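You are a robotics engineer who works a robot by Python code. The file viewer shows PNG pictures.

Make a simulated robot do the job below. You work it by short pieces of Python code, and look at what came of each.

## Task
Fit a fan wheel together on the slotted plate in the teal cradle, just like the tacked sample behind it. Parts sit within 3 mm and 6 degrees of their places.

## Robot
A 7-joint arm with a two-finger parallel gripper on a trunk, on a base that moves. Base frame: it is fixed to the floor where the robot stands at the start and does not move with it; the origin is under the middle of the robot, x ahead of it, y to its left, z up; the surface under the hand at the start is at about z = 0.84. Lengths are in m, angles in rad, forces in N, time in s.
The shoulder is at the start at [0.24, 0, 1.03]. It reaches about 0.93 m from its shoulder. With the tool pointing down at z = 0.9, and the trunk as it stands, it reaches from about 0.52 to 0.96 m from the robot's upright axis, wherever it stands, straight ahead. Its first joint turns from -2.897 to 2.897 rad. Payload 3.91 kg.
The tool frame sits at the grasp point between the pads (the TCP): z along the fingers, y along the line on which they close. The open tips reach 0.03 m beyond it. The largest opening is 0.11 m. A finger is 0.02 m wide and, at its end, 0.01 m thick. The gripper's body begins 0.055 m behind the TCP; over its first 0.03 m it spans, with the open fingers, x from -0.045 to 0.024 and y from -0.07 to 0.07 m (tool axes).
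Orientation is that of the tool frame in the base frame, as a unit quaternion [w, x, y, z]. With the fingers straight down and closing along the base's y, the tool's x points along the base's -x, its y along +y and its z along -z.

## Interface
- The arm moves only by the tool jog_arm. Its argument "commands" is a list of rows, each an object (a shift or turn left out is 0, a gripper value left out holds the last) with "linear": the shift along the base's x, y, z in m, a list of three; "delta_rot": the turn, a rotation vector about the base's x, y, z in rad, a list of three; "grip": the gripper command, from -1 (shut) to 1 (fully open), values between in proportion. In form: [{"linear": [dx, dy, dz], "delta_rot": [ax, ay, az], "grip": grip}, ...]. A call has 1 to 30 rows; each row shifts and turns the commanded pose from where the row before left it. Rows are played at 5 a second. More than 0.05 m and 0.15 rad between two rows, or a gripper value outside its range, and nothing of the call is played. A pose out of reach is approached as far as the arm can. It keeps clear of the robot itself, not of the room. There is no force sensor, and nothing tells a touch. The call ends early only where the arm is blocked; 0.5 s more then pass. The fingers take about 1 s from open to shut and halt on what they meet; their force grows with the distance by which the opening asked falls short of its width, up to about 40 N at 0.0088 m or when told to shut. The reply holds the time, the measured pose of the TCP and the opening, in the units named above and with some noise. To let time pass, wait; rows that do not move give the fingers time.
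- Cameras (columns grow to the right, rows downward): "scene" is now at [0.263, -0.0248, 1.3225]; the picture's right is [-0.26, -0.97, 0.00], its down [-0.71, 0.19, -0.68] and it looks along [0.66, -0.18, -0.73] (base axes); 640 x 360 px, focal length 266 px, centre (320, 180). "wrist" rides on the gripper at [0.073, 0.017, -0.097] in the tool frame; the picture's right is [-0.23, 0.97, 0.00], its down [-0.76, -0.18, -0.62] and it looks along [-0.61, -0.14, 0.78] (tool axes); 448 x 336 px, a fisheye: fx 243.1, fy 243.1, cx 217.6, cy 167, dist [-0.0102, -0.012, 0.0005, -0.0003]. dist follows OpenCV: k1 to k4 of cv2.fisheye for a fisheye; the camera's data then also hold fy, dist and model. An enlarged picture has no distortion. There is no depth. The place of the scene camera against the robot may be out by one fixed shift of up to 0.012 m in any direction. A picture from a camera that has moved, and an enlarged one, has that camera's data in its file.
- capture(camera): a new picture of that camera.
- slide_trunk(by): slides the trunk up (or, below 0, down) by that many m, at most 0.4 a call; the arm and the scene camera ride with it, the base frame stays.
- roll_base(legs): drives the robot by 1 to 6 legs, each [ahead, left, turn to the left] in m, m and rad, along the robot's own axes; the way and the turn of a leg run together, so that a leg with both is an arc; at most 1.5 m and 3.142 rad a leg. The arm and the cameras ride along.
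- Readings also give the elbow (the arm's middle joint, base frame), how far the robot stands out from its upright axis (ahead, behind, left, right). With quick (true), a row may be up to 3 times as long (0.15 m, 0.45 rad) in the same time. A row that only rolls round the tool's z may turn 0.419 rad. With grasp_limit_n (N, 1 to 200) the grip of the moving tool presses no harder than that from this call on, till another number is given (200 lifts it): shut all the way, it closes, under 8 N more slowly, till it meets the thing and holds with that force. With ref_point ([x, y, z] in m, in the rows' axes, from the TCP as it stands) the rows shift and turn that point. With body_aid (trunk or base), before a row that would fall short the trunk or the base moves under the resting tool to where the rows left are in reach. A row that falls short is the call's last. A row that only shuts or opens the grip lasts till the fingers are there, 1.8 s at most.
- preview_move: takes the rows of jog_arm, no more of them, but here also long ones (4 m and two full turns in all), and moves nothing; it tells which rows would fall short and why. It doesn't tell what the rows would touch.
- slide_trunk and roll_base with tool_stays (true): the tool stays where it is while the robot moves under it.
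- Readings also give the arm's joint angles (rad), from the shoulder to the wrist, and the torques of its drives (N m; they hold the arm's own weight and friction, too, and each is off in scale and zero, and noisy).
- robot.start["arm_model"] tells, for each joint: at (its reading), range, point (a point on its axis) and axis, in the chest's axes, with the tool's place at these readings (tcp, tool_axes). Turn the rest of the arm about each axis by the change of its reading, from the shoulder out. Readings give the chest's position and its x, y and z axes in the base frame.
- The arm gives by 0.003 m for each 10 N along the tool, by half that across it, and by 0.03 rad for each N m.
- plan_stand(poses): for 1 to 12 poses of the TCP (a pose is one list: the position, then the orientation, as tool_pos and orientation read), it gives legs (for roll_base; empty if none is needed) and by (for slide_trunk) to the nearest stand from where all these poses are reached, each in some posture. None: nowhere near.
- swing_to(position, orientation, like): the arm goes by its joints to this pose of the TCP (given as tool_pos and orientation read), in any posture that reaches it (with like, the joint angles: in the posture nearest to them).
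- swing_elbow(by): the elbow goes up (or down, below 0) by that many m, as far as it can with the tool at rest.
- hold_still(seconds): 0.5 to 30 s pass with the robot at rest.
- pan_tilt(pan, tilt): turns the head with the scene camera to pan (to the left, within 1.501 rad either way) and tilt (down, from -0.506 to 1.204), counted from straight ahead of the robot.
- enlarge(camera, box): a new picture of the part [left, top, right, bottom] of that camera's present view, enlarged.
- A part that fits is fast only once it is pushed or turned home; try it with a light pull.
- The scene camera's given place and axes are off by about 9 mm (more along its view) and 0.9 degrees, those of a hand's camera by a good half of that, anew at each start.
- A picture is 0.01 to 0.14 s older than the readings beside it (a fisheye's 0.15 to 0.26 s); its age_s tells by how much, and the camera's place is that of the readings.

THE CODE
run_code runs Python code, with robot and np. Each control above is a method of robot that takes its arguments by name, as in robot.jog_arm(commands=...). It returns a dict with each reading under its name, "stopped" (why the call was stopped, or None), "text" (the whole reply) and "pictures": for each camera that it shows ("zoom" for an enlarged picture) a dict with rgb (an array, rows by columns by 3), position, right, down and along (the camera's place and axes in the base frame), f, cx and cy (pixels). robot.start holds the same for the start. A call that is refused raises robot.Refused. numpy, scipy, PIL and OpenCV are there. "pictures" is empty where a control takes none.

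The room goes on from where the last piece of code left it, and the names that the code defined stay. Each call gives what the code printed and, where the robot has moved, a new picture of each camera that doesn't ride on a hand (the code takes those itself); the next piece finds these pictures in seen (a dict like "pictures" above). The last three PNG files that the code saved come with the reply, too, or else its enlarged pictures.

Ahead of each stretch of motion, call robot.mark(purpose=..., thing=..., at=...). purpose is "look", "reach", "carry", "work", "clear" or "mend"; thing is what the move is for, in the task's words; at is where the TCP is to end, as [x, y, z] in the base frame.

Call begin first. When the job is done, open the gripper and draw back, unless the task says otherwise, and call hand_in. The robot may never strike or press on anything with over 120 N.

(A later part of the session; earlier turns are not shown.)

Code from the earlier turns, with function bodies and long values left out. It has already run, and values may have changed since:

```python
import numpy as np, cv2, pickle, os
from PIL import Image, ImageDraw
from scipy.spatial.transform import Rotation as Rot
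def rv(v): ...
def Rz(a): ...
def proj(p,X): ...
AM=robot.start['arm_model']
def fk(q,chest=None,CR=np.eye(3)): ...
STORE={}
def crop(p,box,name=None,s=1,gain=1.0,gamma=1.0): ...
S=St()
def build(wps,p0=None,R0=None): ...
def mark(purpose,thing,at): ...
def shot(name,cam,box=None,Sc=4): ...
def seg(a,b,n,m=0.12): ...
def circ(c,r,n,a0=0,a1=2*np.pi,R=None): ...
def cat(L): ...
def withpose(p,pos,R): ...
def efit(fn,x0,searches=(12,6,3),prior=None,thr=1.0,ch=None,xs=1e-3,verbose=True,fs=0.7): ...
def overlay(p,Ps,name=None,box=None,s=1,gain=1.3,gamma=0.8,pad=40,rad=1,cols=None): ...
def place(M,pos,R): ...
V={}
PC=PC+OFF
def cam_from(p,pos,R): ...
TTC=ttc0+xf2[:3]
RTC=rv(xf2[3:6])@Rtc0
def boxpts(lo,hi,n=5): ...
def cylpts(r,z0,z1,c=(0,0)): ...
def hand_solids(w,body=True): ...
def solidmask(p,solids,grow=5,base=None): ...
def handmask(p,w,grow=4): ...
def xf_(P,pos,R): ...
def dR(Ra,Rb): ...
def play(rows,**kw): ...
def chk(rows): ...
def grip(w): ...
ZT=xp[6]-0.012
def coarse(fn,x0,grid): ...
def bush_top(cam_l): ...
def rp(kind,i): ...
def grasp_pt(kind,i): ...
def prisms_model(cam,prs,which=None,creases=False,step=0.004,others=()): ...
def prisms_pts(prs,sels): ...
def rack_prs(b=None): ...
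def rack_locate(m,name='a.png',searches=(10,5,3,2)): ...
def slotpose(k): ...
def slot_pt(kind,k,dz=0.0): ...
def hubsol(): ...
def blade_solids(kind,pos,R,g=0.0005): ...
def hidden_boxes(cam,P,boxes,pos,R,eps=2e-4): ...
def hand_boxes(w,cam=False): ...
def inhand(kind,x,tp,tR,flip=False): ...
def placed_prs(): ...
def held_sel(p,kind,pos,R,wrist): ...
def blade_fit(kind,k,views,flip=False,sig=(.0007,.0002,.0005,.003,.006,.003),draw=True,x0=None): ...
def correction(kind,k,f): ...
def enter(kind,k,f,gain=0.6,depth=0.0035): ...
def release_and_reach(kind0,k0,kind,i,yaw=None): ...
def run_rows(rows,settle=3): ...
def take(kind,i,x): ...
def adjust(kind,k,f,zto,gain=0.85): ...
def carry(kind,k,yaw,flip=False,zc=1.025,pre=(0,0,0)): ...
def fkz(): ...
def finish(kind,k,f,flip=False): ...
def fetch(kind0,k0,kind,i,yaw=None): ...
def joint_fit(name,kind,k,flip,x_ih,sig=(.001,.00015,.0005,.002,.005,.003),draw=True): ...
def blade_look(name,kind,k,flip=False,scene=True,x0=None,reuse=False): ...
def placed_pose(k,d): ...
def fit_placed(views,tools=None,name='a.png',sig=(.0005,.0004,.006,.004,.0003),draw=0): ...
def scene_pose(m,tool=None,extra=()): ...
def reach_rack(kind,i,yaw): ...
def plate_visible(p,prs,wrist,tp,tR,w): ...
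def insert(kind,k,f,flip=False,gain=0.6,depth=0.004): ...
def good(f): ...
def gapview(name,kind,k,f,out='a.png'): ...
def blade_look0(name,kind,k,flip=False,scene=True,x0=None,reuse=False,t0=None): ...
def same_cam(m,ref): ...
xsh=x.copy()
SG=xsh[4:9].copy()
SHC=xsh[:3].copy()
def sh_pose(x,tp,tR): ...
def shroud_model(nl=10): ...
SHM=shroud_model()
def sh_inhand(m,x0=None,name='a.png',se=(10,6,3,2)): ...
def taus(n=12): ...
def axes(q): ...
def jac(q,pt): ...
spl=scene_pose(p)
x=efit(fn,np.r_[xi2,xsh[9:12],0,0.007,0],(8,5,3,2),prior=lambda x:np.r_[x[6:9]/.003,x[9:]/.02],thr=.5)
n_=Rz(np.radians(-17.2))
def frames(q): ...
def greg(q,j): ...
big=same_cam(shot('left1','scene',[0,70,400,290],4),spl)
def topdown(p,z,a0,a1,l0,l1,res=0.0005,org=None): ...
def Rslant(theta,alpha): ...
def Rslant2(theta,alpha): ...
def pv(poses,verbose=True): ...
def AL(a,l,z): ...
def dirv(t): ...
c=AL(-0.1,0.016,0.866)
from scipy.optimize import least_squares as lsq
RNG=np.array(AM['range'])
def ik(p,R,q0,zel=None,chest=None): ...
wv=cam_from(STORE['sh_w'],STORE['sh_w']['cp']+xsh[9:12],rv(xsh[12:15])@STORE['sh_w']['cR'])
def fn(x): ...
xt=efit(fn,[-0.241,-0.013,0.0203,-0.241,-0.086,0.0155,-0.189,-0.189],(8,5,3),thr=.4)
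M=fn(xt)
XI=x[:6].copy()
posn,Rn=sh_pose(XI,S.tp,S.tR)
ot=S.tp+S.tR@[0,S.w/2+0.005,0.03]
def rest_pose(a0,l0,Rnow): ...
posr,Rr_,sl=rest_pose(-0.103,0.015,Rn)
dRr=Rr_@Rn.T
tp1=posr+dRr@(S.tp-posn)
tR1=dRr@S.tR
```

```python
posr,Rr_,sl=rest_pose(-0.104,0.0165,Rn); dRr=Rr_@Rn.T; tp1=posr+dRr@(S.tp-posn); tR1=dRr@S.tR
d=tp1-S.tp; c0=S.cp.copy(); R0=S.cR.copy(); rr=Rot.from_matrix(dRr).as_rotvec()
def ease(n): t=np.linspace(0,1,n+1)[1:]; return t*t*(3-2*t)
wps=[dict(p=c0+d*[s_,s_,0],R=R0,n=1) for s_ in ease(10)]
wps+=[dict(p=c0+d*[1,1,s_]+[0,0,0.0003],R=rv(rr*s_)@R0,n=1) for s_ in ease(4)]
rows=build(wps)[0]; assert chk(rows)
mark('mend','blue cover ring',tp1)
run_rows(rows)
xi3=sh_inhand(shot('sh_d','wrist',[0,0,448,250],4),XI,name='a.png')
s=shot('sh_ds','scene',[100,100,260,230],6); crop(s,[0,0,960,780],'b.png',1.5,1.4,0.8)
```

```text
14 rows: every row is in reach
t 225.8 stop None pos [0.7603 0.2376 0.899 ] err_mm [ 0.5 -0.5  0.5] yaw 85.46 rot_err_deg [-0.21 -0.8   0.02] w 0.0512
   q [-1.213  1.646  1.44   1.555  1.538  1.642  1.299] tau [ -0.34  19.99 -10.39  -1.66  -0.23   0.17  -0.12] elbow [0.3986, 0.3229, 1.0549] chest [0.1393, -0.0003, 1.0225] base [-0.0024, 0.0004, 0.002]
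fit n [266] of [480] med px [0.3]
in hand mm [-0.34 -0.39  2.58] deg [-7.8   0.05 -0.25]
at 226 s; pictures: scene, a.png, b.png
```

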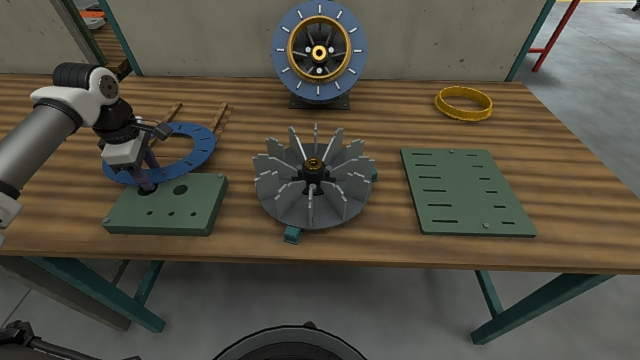

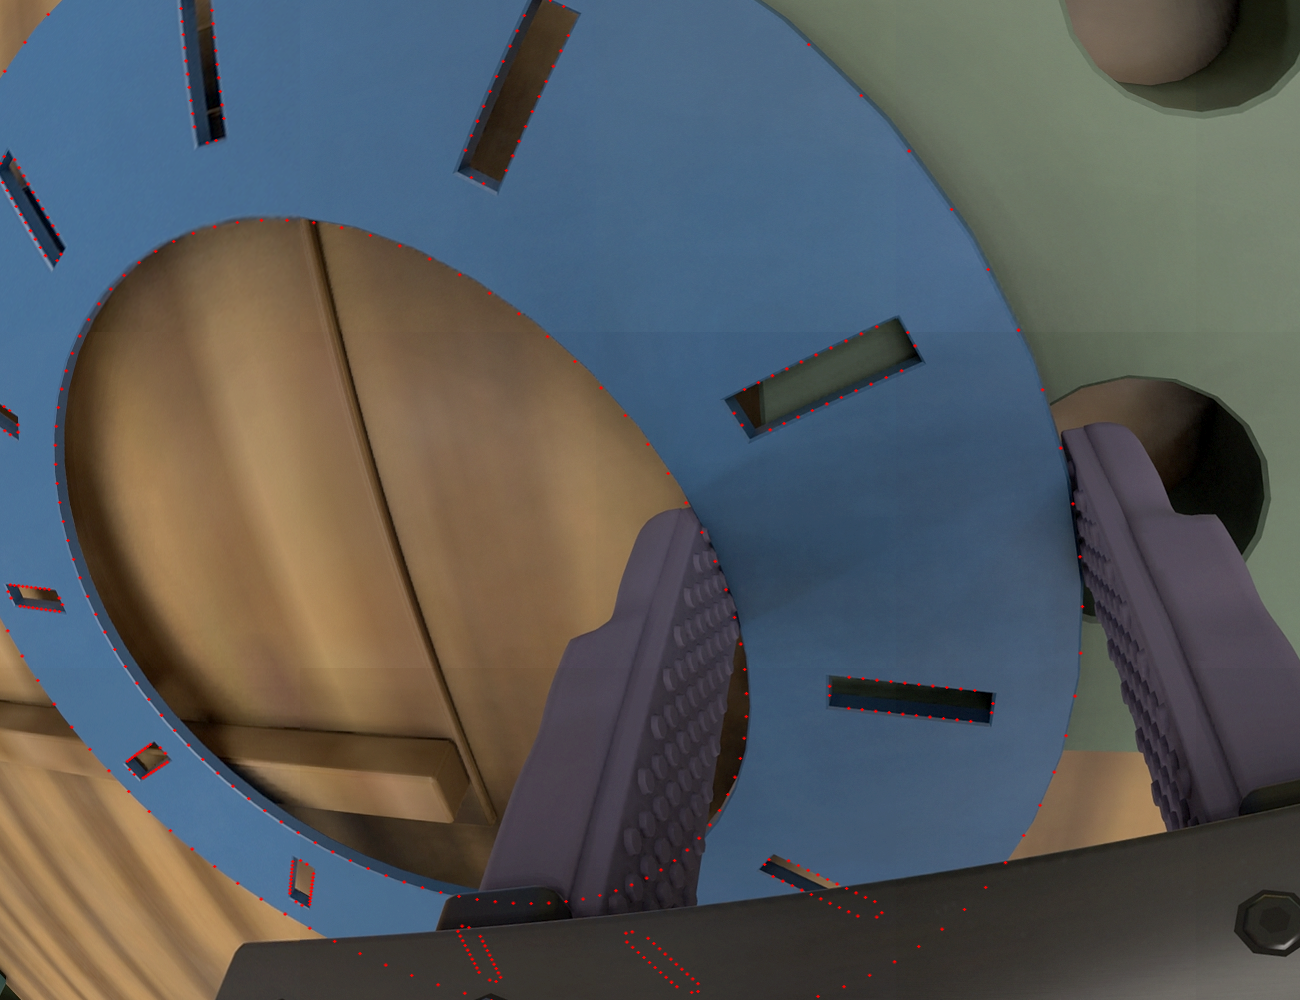

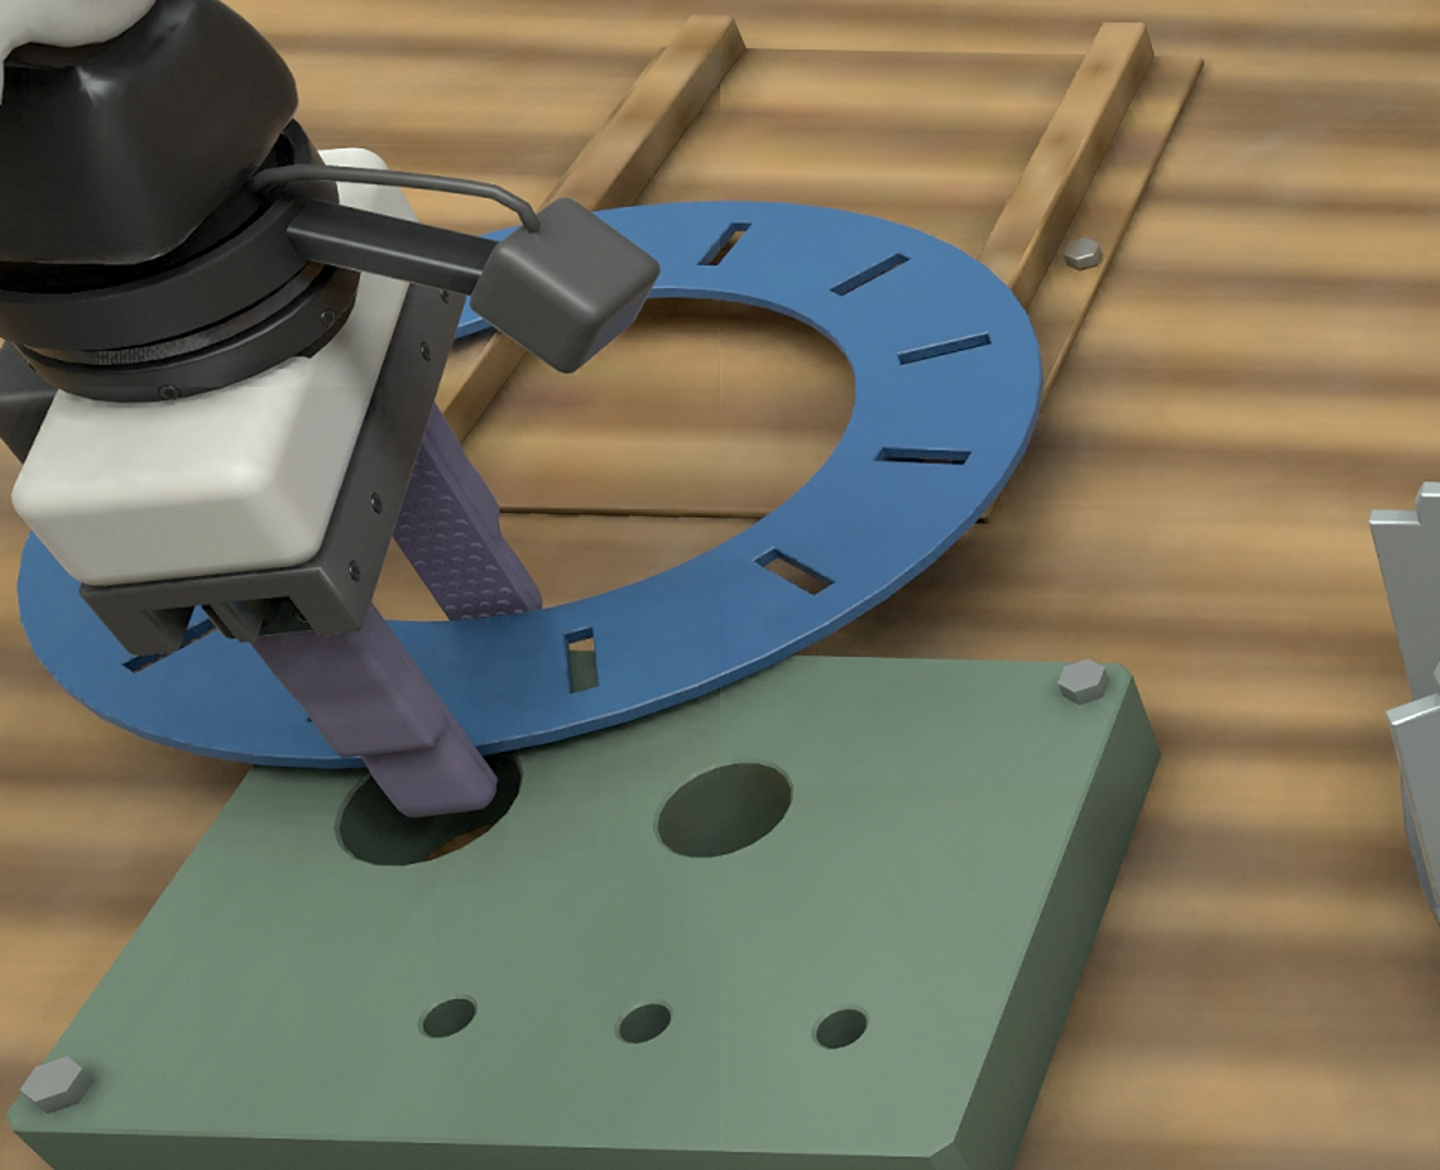

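```python
def hand_mask_scene(s,tp,tR,w,grow=6):
    sol=[xf_(P,tp,tR) for P in hand_solids(w,True)]
    sol+=[xf_(boxpts([-.048,-.075,-.125],[.03,.075,-.055]),tp,tR),xf_(cylpts(0.056,-0.26,-0.11),tp,tR),xf_(boxpts([0.05,-.012,-.14],[.105,.04,-.085]),tp,tR),xf_(boxpts([0.02,-.005,-.16],[.08,.03,-.11]),tp,tR)]
    return solidmask(s,sol,grow)
def ring_joint(wm,sm,x0,tsig=(.003,.02),se=(8,5,3,2),name='a.png'):
    wq=withpose(wm,TTC,RTC); wq['mask']=handmask(wq,S.w); s=dict(sm)
    s['mask']=hand_mask_scene(s,S.cp+x0[6:9],rv(x0[9:])@S.cR,S.w)
    def fn(x):
        tp,tR=S.cp+x[6:9],rv(x[9:])@S.cR
        return [(wq,)+place(SHM,*sh_pose(x[:6],np.zeros(3),np.eye(3))),(s,)+place(SHM,*sh_pose(x[:6],tp,tR))]
    x=efit(fn,x0,se,prior=lambda x:np.r_[x[6:9]/tsig[0],x[9:]/tsig[1]],thr=.5)
    print('in hand',(x[:3]*1e3).round(2),np.degrees(x[3:6]).round(2),'tool err',(x[6:9]*1e3).round(2),np.degrees(x[9:]).round(2))
    S.tp,S.tR=S.cp+x[6:9],rv(x[9:])@S.cR; M=fn(x)
    if name: overlay(s,M[1][1][efit.E[1][2]],name,s=None)
    return (x,)+sh_pose(x[:6],S.tp,S.tR)
spl=scene_pose(shot('pl_d','scene',[245,105,390,240],6))
x,posn,Rn=ring_joint(STORE['sh_d'],same_cam(STORE['sh_ds'],spl),np.r_[xi3,0.0015,-0.0004,0,np.radians([-.1,-.5,0])])
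print((posn-SHC)@n_,posn,'normal in a,l',np.degrees(Rn[:,2]@n_))
P=SHM[0]@Rn.T+posn-0.004*Rn[:,2]; Lc=(P-SHC)@n_
def zb(a,l): 
    X=AL(a,l,0); nn=Rn[:,2]; o=posn-0.004*nn; return o[2]-(nn[:2]@(X-o)[:2])/nn[2]
print('gap tray',[round((zb(-0.189,l)-ZT)*1e3,2) for l in (-0.08,0,0.035)],'battens',[round((zb(0.012,l)-0.8562)*1e3,2) for l in (0.07,)],round((zb(-0.002,-0.067)-0.8562)*1e3,2))
```

```text
fit n [55] of [57] med px [0.06]
fit n [266, 206] of [480, 480] med px [0.3, 0.25]
in hand [-0.34 -0.39  2.58] [-7.8   0.05 -0.25] tool err [ 1.51 -0.6  -0.56] [-0.23 -0.56  0.3 ]
[-0.1035  0.0167  0.0083] [0.8683 0.231  0.8686] normal in a,l [ 4.2438 -0.1461 57.1382]
gap tray [np.float64(-0.32), np.float64(-0.11), np.float64(-0.02)] battens [np.float64(-0.08)] 0.61
at 226 s; pictures: a.png
```

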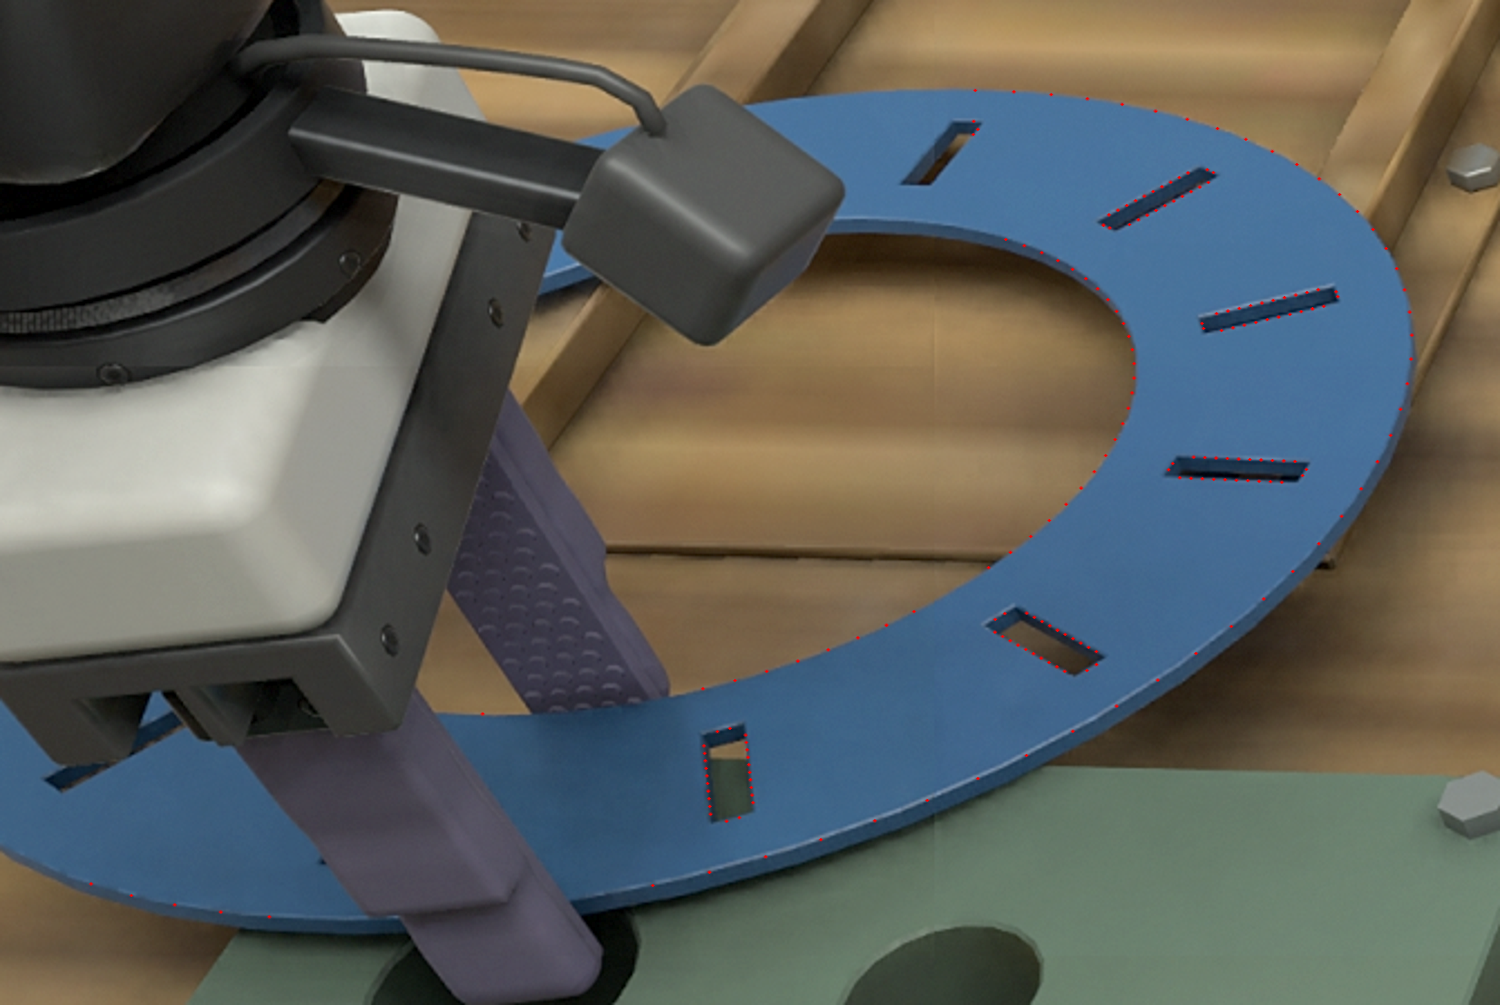

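```python
ALPHA=31.; RI=0.0792; RO=0.132; ETIP=0.0036
def slant_local(th,alpha,tip_r,tip_z,w):
    """tool pose in the ring's frame from the place of the inner finger's tip (pad corner)"""
    R=Rslant(th,alpha); return dirv(th)*tip_r+[0,0,tip_z]+R@[0,w/2,-0.03],R
def grip_geo(alpha,e):
    a=np.radians(alpha); return (RO-RI)*np.cos(a)+0.004*np.sin(a),(RO-RI)*np.sin(a)-0.004*np.cos(a)+e
def tip_at(alpha,Lz,clear):
    a=np.radians(alpha); return RI+Lz*np.sin(a)-clear*np.cos(a),-0.004-Lz*np.cos(a)-clear*np.sin(a)
WG,LG=grip_geo(ALPHA,ETIP); print(WG,LG)
RING=(posn.copy(),Rn.copy()); toW=lambda pR,RG_=None:((RG_ or RING)[0]+(RG_ or RING)[1]@pR[0],(RG_ or RING)[1]@pR[1])
WO=0.059
tl=Rn.T@(S.tp+S.tR@[0,-WO/2,0.03]-posn); r0_,z0_=np.hypot(*tl[:2]),tl[2]; print(r0_,z0_,np.degrees(np.arctan2(tl[1],tl[0])))
rh,zh=tip_at(ALPHA,LG-0.036,0.003); print(rh,zh)
ep,eR=S.tp-S.cp,S.tR@S.cR.T
cmd=lambda pR:(pR[0]-ep,eR.T@pR[1])
wps=[dict(p=S.cp+[0,0,0.006],n=1),dict(p=S.cp+[0,0,0.016],n=1)]
for s_ in ease(10):
    p,R=toW(slant_local(15+30*s_,-7.8+(ALPHA+7.8)*s_,r0_+(rh-r0_)*s_,(z0_+0.016)+(zh-z0_-0.016)*s_**2+0.004*np.sin(np.pi*s_),WO))
    R=rv(-Rot.from_matrix(eR).as_rotvec()*(1-s_))@R
    wps.append(dict(p=p-ep,R=R,n=1))
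rows,pe,Re=build(wps); print(pe,max(np.linalg.norm(r['delta_rot']) for r in rows),max(np.linalg.norm(r['linear']) for r in rows)); assert chk(rows)
pg,Rg=toW(slant_local(45,ALPHA,*tip_at(ALPHA,LG,0.0),WG)); pv([(pe,Re),(pg,Rg)])
mark('mend','blue cover ring',pg)
play(grip(WO)); run_rows(rows)
w=shot('sl_w','wrist',[0,0,448,250],4); crop(w,[0,0,1500,1000],'a.png',1,1.5,0.8)
s=shot('sl_s','scene',[100,100,260,230],6); crop(s,[0,0,960,780],'b.png',1.5,1.4,0.8)
```

```text
0.04731858577671175 0.027365341152442407
0.07576579545618473 -0.004091496156163439 15.349812896855783
0.07218132002754254 0.0018562329921143893
[0.7963 0.1945 0.9161] 0.12617221422559782 0.010000000000000009
12 rows: every row is in reach
every row is in reach
t 226.8 stop None pos [0.7599 0.2377 0.8988] err_mm [ 0.1 -0.4  0.3] yaw 85.54 rot_err_deg [ 0.06 -0.24  0.12] w 0.0595
   q [-1.206  1.646  1.443  1.546  1.538  1.648  1.302] tau [ 0.44 18.24 -9.07 -1.06 -0.19 -0.12 -0.04] elbow [0.3997, 0.3242, 1.0559] chest [0.1391, -0.0003, 1.0226] base [-0.0024, 0.0004, 0.002]
t 229.9 stop None pos [0.7951 0.1954 0.9171] err_mm [-1.2  0.9  1. ] yaw 117.04 rot_err_deg [-0.13  0.09  0.16] w 0.0595
   q [-0.586  1.852  2.253  0.628  0.684  2.012  1.182] tau [-0.09 23.45 -4.08 -4.9  -0.28  0.41 -0.05] elbow [0.548, 0.1727, 1.1071] chest [0.1401, 0.0001, 1.0322] base [-0.0024, 0.0004, 0.002]
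at 230 s; pictures: scene, a.png, b.png
```

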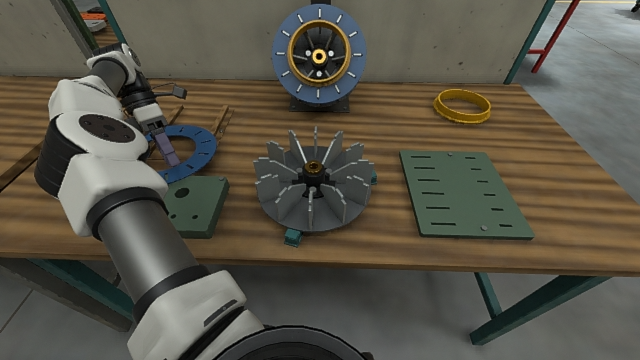

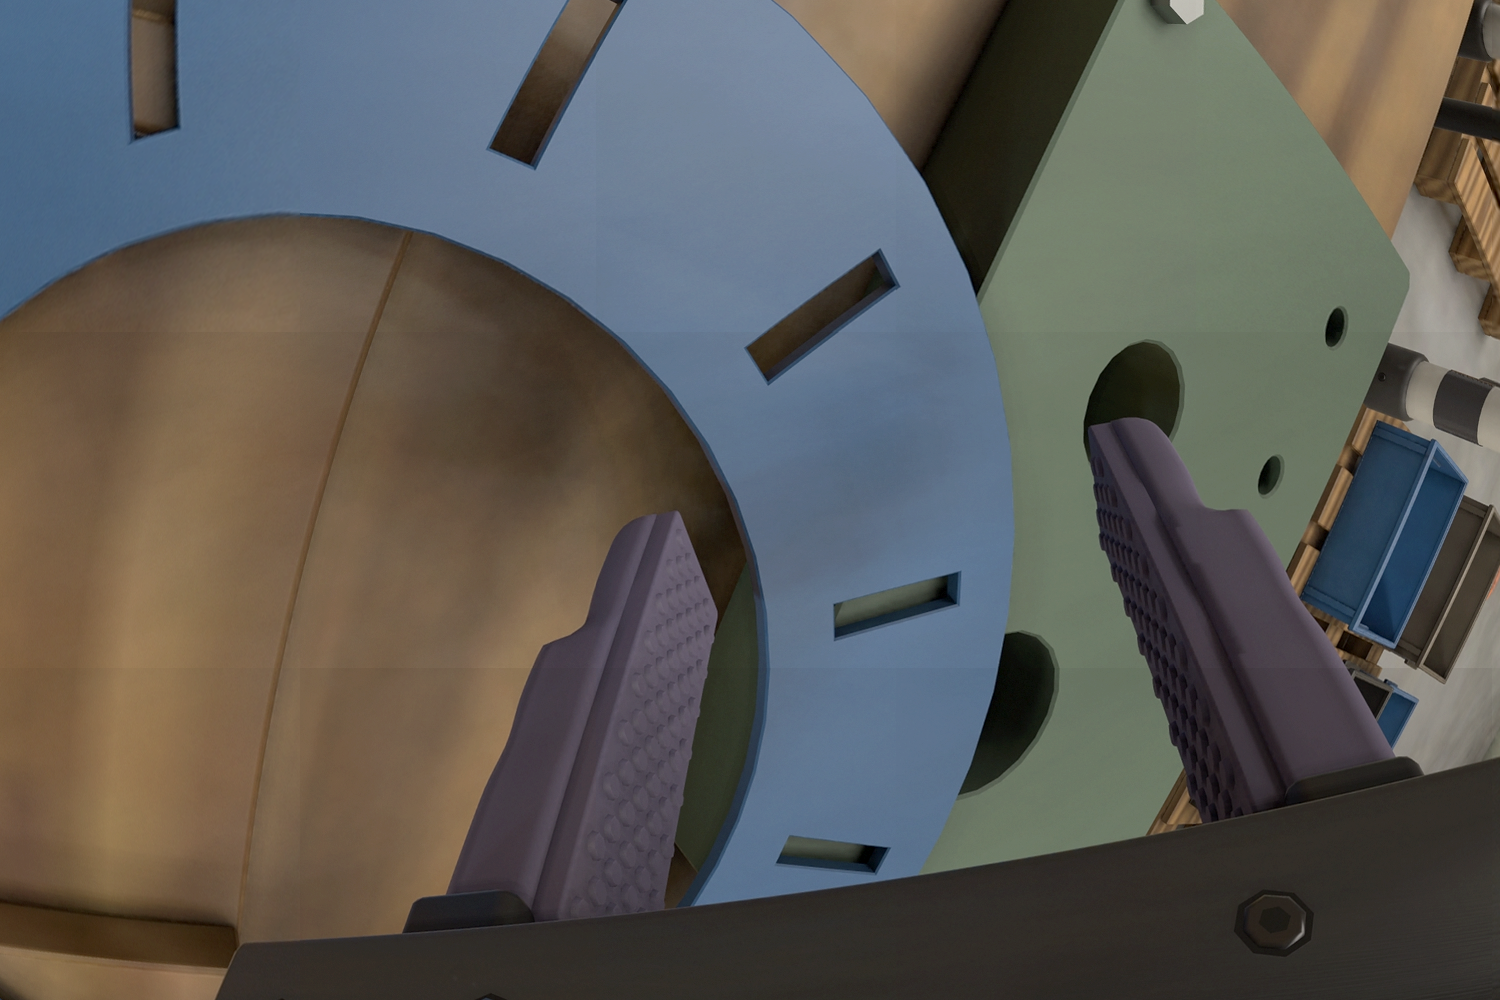

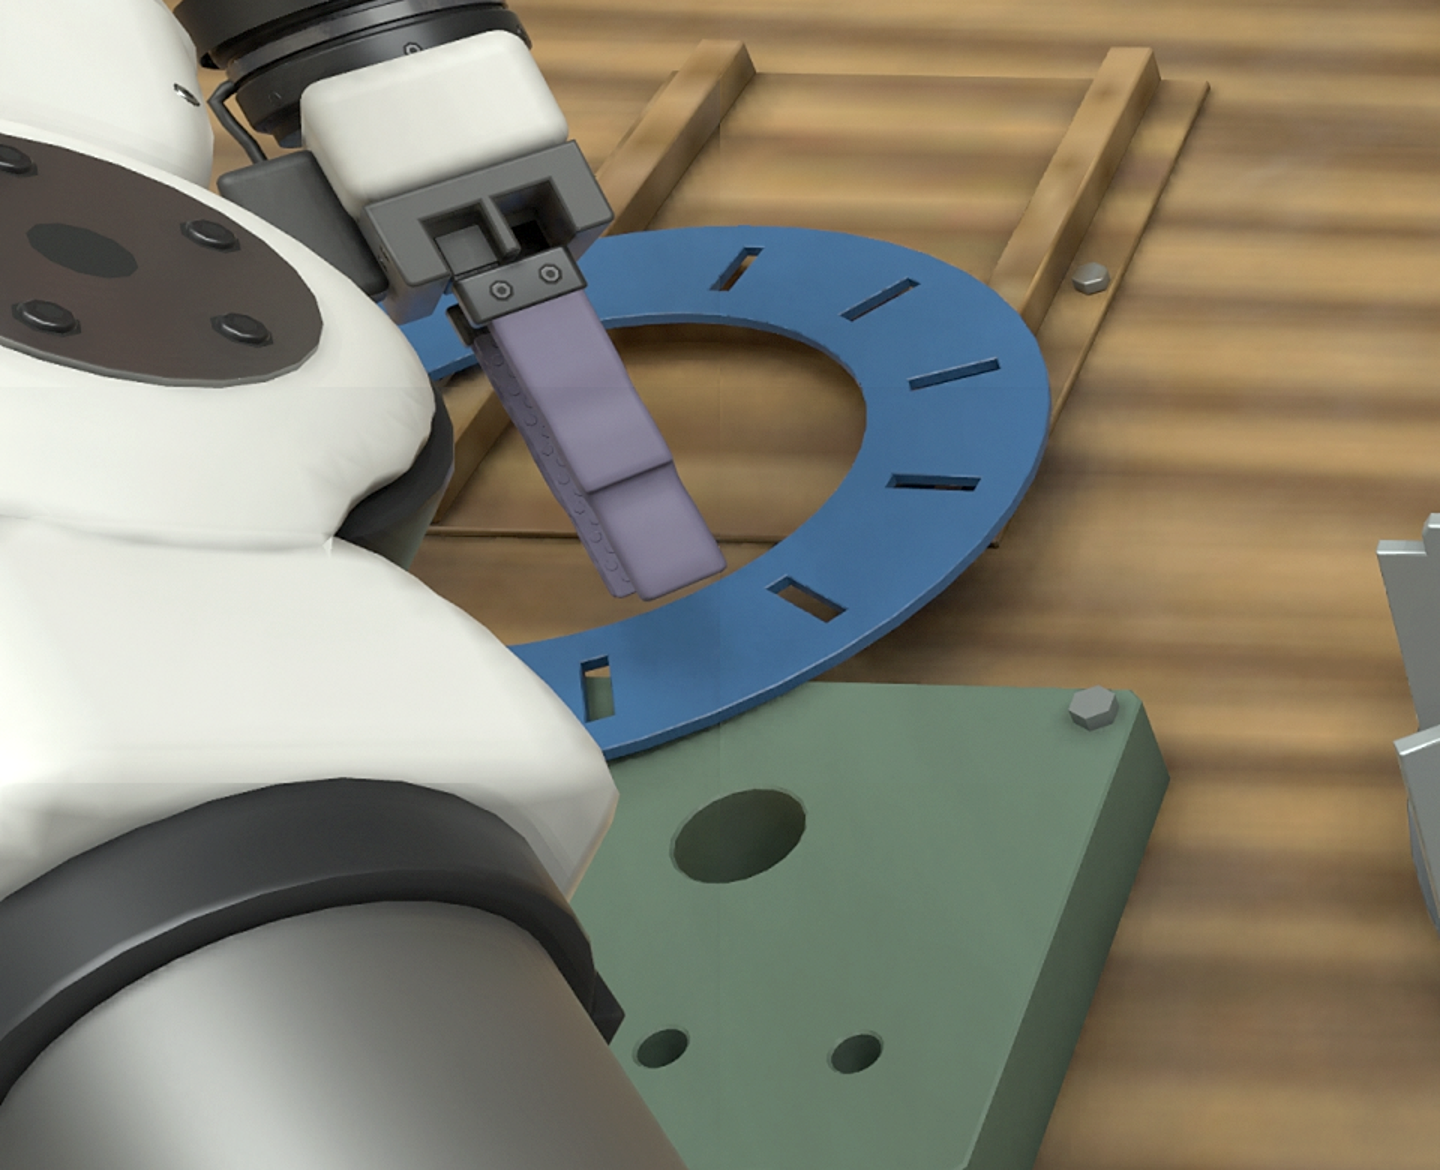

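```python
pl,Rl=slant_local(15,ALPHA,*tip_at(ALPHA,LG,0.0),WG)
RIH=Rl.T; PIH=-Rl.T@pl; PGR=Rl.T@(dirv(15)*(RI+RO)/2+[0,0,-0.002]-pl); print(PIH,PGR)
RING=(RING[0],RING[1]@Rz(np.radians(30)))
# expected ring pose in the tool frame
def ih_from(pos,R,tp,tR):
    Rr=tR.T@R@RIH.T; return np.r_[tR.T@(pos-tp)-PGR-Rr@(PIH-PGR),Rot.from_matrix(Rr).as_rotvec()]
x0=ih_from(*RING,S.cp+ep,S.cR); print(x0)
q=withpose(STORE['sl_w'],TTC,RTC); q['mask']=handmask(q,S.w)
g_=np.arange(-3,3.1,1)*1e-3
x0=coarse(lambda x:[(q,)+place(SHM,*sh_pose(x,np.zeros(3),np.eye(3)))],x0,{0:g_,1:g_,2:g_})
xh=sh_inhand(STORE['sl_w'],x0,name='a.png')
pos_t,R_t=sh_pose(xh,np.zeros(3),np.eye(3))
tR=RING[1]@R_t.T; tp=RING[0]-tR@pos_t; print('tool err',(tp-S.cp)*1e3,dR(tR,S.cR))
def report(xh,w):
    pos_t,R_t=sh_pose(xh,np.zeros(3),np.eye(3))
    for nm,P in (('in',dirv(15)*RI+[0,0,-0.004]),('out',dirv(15)*RO)):
        X=pos_t+R_t@P; print(nm,'x %.1f clear %.1f from tip %.1f'%(X[0]*1e3,(w/2-abs(X[1]))*1e3,(0.03-X[2])*1e3))
report(xh,S.w)
# finger tips as seen
F=np.array([[xx,sg*S.w/2,0.03] for sg in(-1,1) for xx in np.linspace(-.01,.01,5)]+[[0.01,sg*S.w/2,zz] for sg in (-1,1) for zz in np.linspace(0,.03,7)]+[[0.01,sg*(S.w/2+.01),0.03] for sg in (-1,1)])
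overlay(q,F,'b.png',s=2,box=[520,380,1280,800],gain=2.2,rad=2)
```

```text
[-0.     -0.0895 -0.0416] [-0.     -0.      0.0145]
[-0.     -0.0028  0.036  -0.     -0.      0.    ]
fit n [144] of [480] med px [0.34]
in hand mm [ 1.   -2.09 36.59] deg [2.05 0.12 0.52]
tool err [ 3.3331  1.3323 -1.4263] [-0.5416  1.9913  0.4723]
in x 1.2 clear 4.4 from tip -8.4
out x 0.8 clear 8.6 from tip -33.8
at 230 s; pictures: a.png, b.png
```

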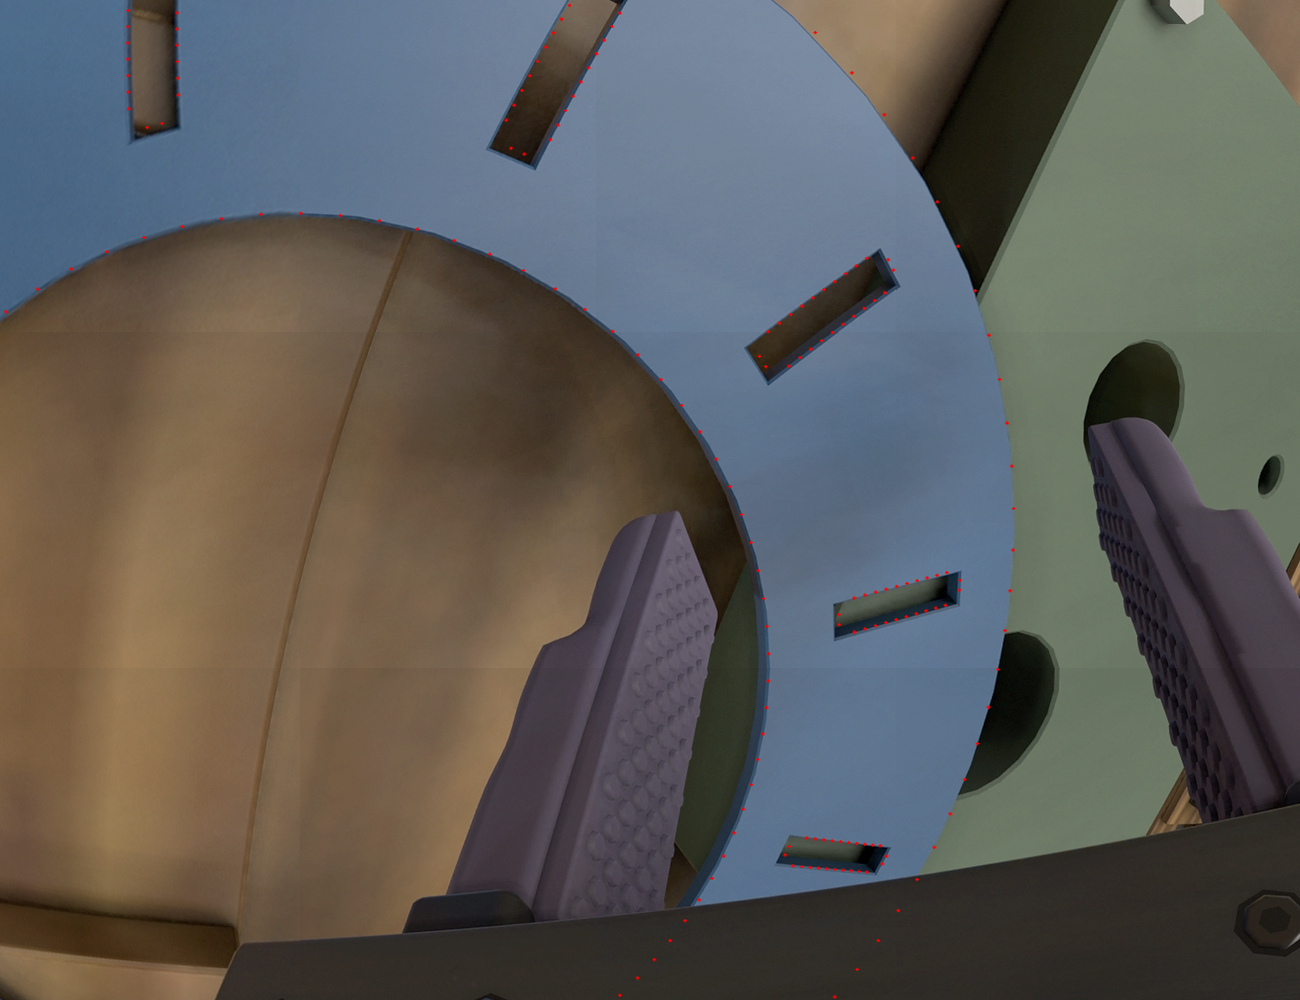

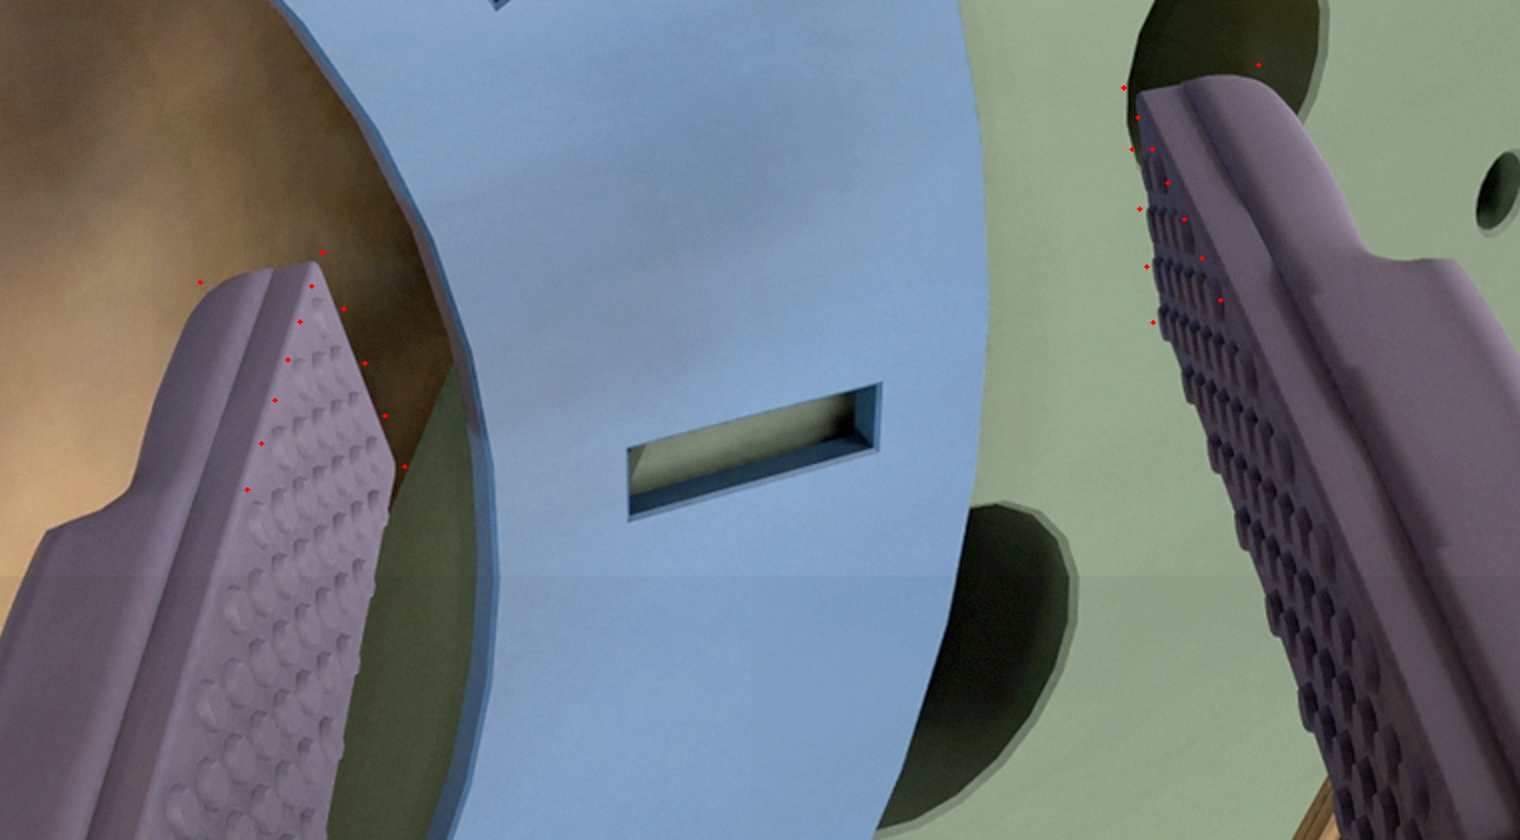

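```python
def sh_inhand(m,x0=None,name='a.png',se=(20,12,6,3,2),w=None):
    q=withpose(m,TTC,RTC); q['mask']=handmask(m,w or S.w)
    fn=lambda x:[(q,)+place(SHM,*sh_pose(x,np.zeros(3),np.eye(3)))]
    best=None
    for dx in (0,-1.5,1.5):
        x1=np.array(x0); x1[3]+=np.radians(dx)
        x=efit(fn,x1,se,thr=.5,verbose=False); sc=np.exp(-0.5*(efit.rr[0]/0.8)**2).sum()
        if best is None or sc>best[0]: best=(sc,x,len(efit.rr[0]),np.median(np.abs(efit.rr[0])))
    x=best[1]; print('score %.0f n %d med %.2f'%(best[0],best[2],best[3]),'in hand mm',(x[:3]*1e3).round(2),'deg',np.degrees(x[3:]).round(2))
    if name: overlay(q,fn(x)[0][1],name,s=1,box=[0,0,1300,1000],gain=1.5)
    return x
xh=sh_inhand(STORE['sl_w'],ih_from(*RING,S.cp+ep,S.cR),name='a.png')
pos_t,R_t=sh_pose(xh,np.zeros(3),np.eye(3))
tR=RING[1]@R_t.T; tp=RING[0]-tR@pos_t; print('tool err',(tp-S.cp)*1e3,dR(tR,S.cR)); report(xh,S.w)
```

```text
score 114 n 144 med 0.34 in hand mm [ 1.   -2.09 36.59] deg [2.05 0.12 0.52]
tool err [ 3.3331  1.3322 -1.4262] [-0.5416  1.9913  0.4723]
in x 1.2 clear 4.4 from tip -8.4
out x 0.8 clear 8.6 from tip -33.8
at 230 s; pictures: a.png
```

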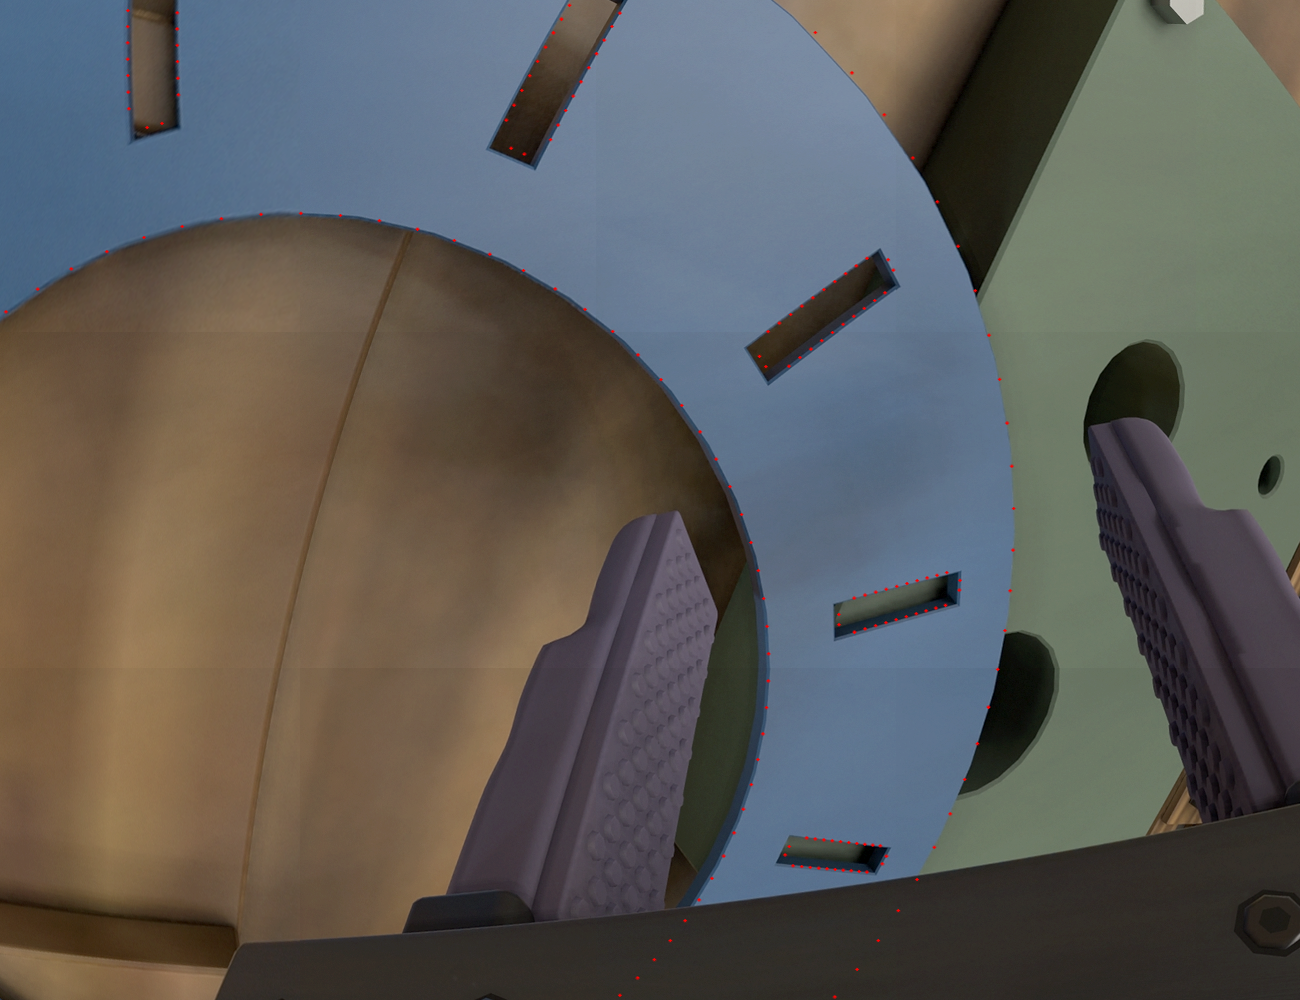

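```python
def ring_samples(nl=12,nc=144):
    """rows: kind(0 side,1 inner end,2 outer end,3 bore,4 rim), angle, u, sign"""
    out=[]
    for k in range(12):
        a=k*np.pi/6
        for sg in (-1,1):
            out+=[(0,a,u,sg) for u in np.linspace(.08,.92,nl)]
        out+=[(1,a,u,0) for u in (-.2,0,.2)]+[(2,a,u,0) for u in (-.2,0,.2)]
    out+=[(3,a,0,0) for a in (np.arange(nc)+.5)*2*np.pi/nc]+[(4,a,0,0) for a in (np.arange(nc)+.5)*2*np.pi/nc]
    return np.array(out,float)
RS=ring_samples()
def ring_wall(g,rs):
    r0,r1,w,ri,ro=g[:5]; k,a,u,sg=rs.T; er=np.c_[np.cos(a),np.sin(a)]; et=np.c_[-np.sin(a),np.cos(a)]
    r=np.select([k==0,k==1,k==2,k==3,k==4],[r0+(r1-r0)*u,r0+0*u,r1+0*u,ri+0*u,ro+0*u]); t=np.select([k==0,k<3],[sg*w/2,u*w],0)
    m=np.where((k==0)[:,None],-sg[:,None]*et,np.where(((k==1)|(k==4))[:,None],er,-er))
    return er*r[:,None]+et*t[:,None],m
def ring_verts(g): th,b=g[5],g[6]; return np.array([[-b,0],[0,-b],[0,-th+b],[-b,-th]])
def ring_sel(g,cam,rs=None):
    rs=RS if rs is None else rs; Q,m=ring_wall(g,rs); Vv=ring_verts(g)
    d=((Q-cam[:2])*m).sum(1)[:,None]+Vv[None,:,0]; idx=(d/(cam[2]-Vv[:,1])[None]).argmax(1)
    P=np.c_[Q+m*Vv[idx,0][:,None],Vv[idx,1]]; ok=np.ones(len(rs),bool); a=rs[:,1]
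    Pv=P+np.c_[m,0*a]*0.0009
    for z in (-g[6],-g[5]+g[6]):
        X=cam+(Pv-cam)*((z-cam[2])/(Pv[:,2]-cam[2]))[:,None]; r=X[:,0]*np.cos(a)+X[:,1]*np.sin(a); t=-X[:,0]*np.sin(a)+X[:,1]*np.cos(a)
        ok&=(rs[:,0]>2)|((r>g[0]+2e-4)&(r<g[1]-2e-4)&(np.abs(t)<g[2]/2-2e-4))
    return rs[ok],idx[ok]
def ring_pts(g,sel):
    rs,idx=sel; Q,m=ring_wall(g,rs); Vv=ring_verts(g)
    # material on the right of the tangent as seen from above
    return np.c_[Q+m*Vv[idx,0][:,None],Vv[idx,1]],np.c_[m[:,1],-m[:,0],0*idx],np.ones(len(idx))
BLUE=(-1,0,1); GR=np.r_[SG,0.004,0.0004]
def ring_view(p,pos,R,g,sel=None,mask=None):
    sel=sel or ring_sel(g,R.T@(np.array(p['position'])-pos))
    return (p,)+place(ring_pts(g,sel),pos,R)+(dict(ch=BLUE,thr=1.0,mask=mask),)
Z3,I3=np.zeros(3),np.eye(3)
def sh_inhand(m,x0,name='a.png',se=(14,8,4,3),w=None):
    q=withpose(m,TTC,RTC); mk=handmask(m,w or S.w,6); x=np.array(x0)
    for s_ in (se[:2],se[2:]):
        pos,R=sh_pose(x,Z3,I3); sel=ring_sel(GR,R.T@(TTC-pos))
        fn=lambda x:[ring_view(q,*sh_pose(x,Z3,I3),GR,sel,mk)]
        x=efit(fn,x,s_,verbose=s_[-1]==se[-1])
    print('in hand mm',(x[:3]*1e3).round(2),'deg',np.degrees(x[3:]).round(2),'sd',(efit.sd[:3]*1e3).round(2),np.degrees(efit.sd[3:]).round(2))
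    if name: overlay(q,fn(x)[0][1][efit.E[0][2]],name,s=1,box=[0,0,1300,1000],gain=1.5)
    return x
xh=sh_inhand(STORE['sl_w'],ih_from(*RING,S.cp+ep,S.cR),name='a.png')
pos_t,R_t=sh_pose(xh,np.zeros(3),np.eye(3))
tR=RING[1]@R_t.T; tp=RING[0]-tR@pos_t; print('tool err',(tp-S.cp)*1e3,dR(tR,S.cR)); report(xh,S.w)
crop(STORE['sl_w'],[700,230,920,400],'b.png',6,2,0.8)
```

```text
fit n [201] of [620] med px [0.38]
in hand mm [ 0.88 -2.14 36.08] deg [1.07 0.09 0.46] sd [0.03 0.03 0.06] [0.1  0.04 0.03]
tool err [ 2.424   0.7665 -1.3398] [-0.1602  1.0906  0.3839]
in x 1.1 clear 4.2 from tip -8.3
out x 0.7 clear 8.5 from tip -32.9
at 230 s; pictures: a.png, b.png
```

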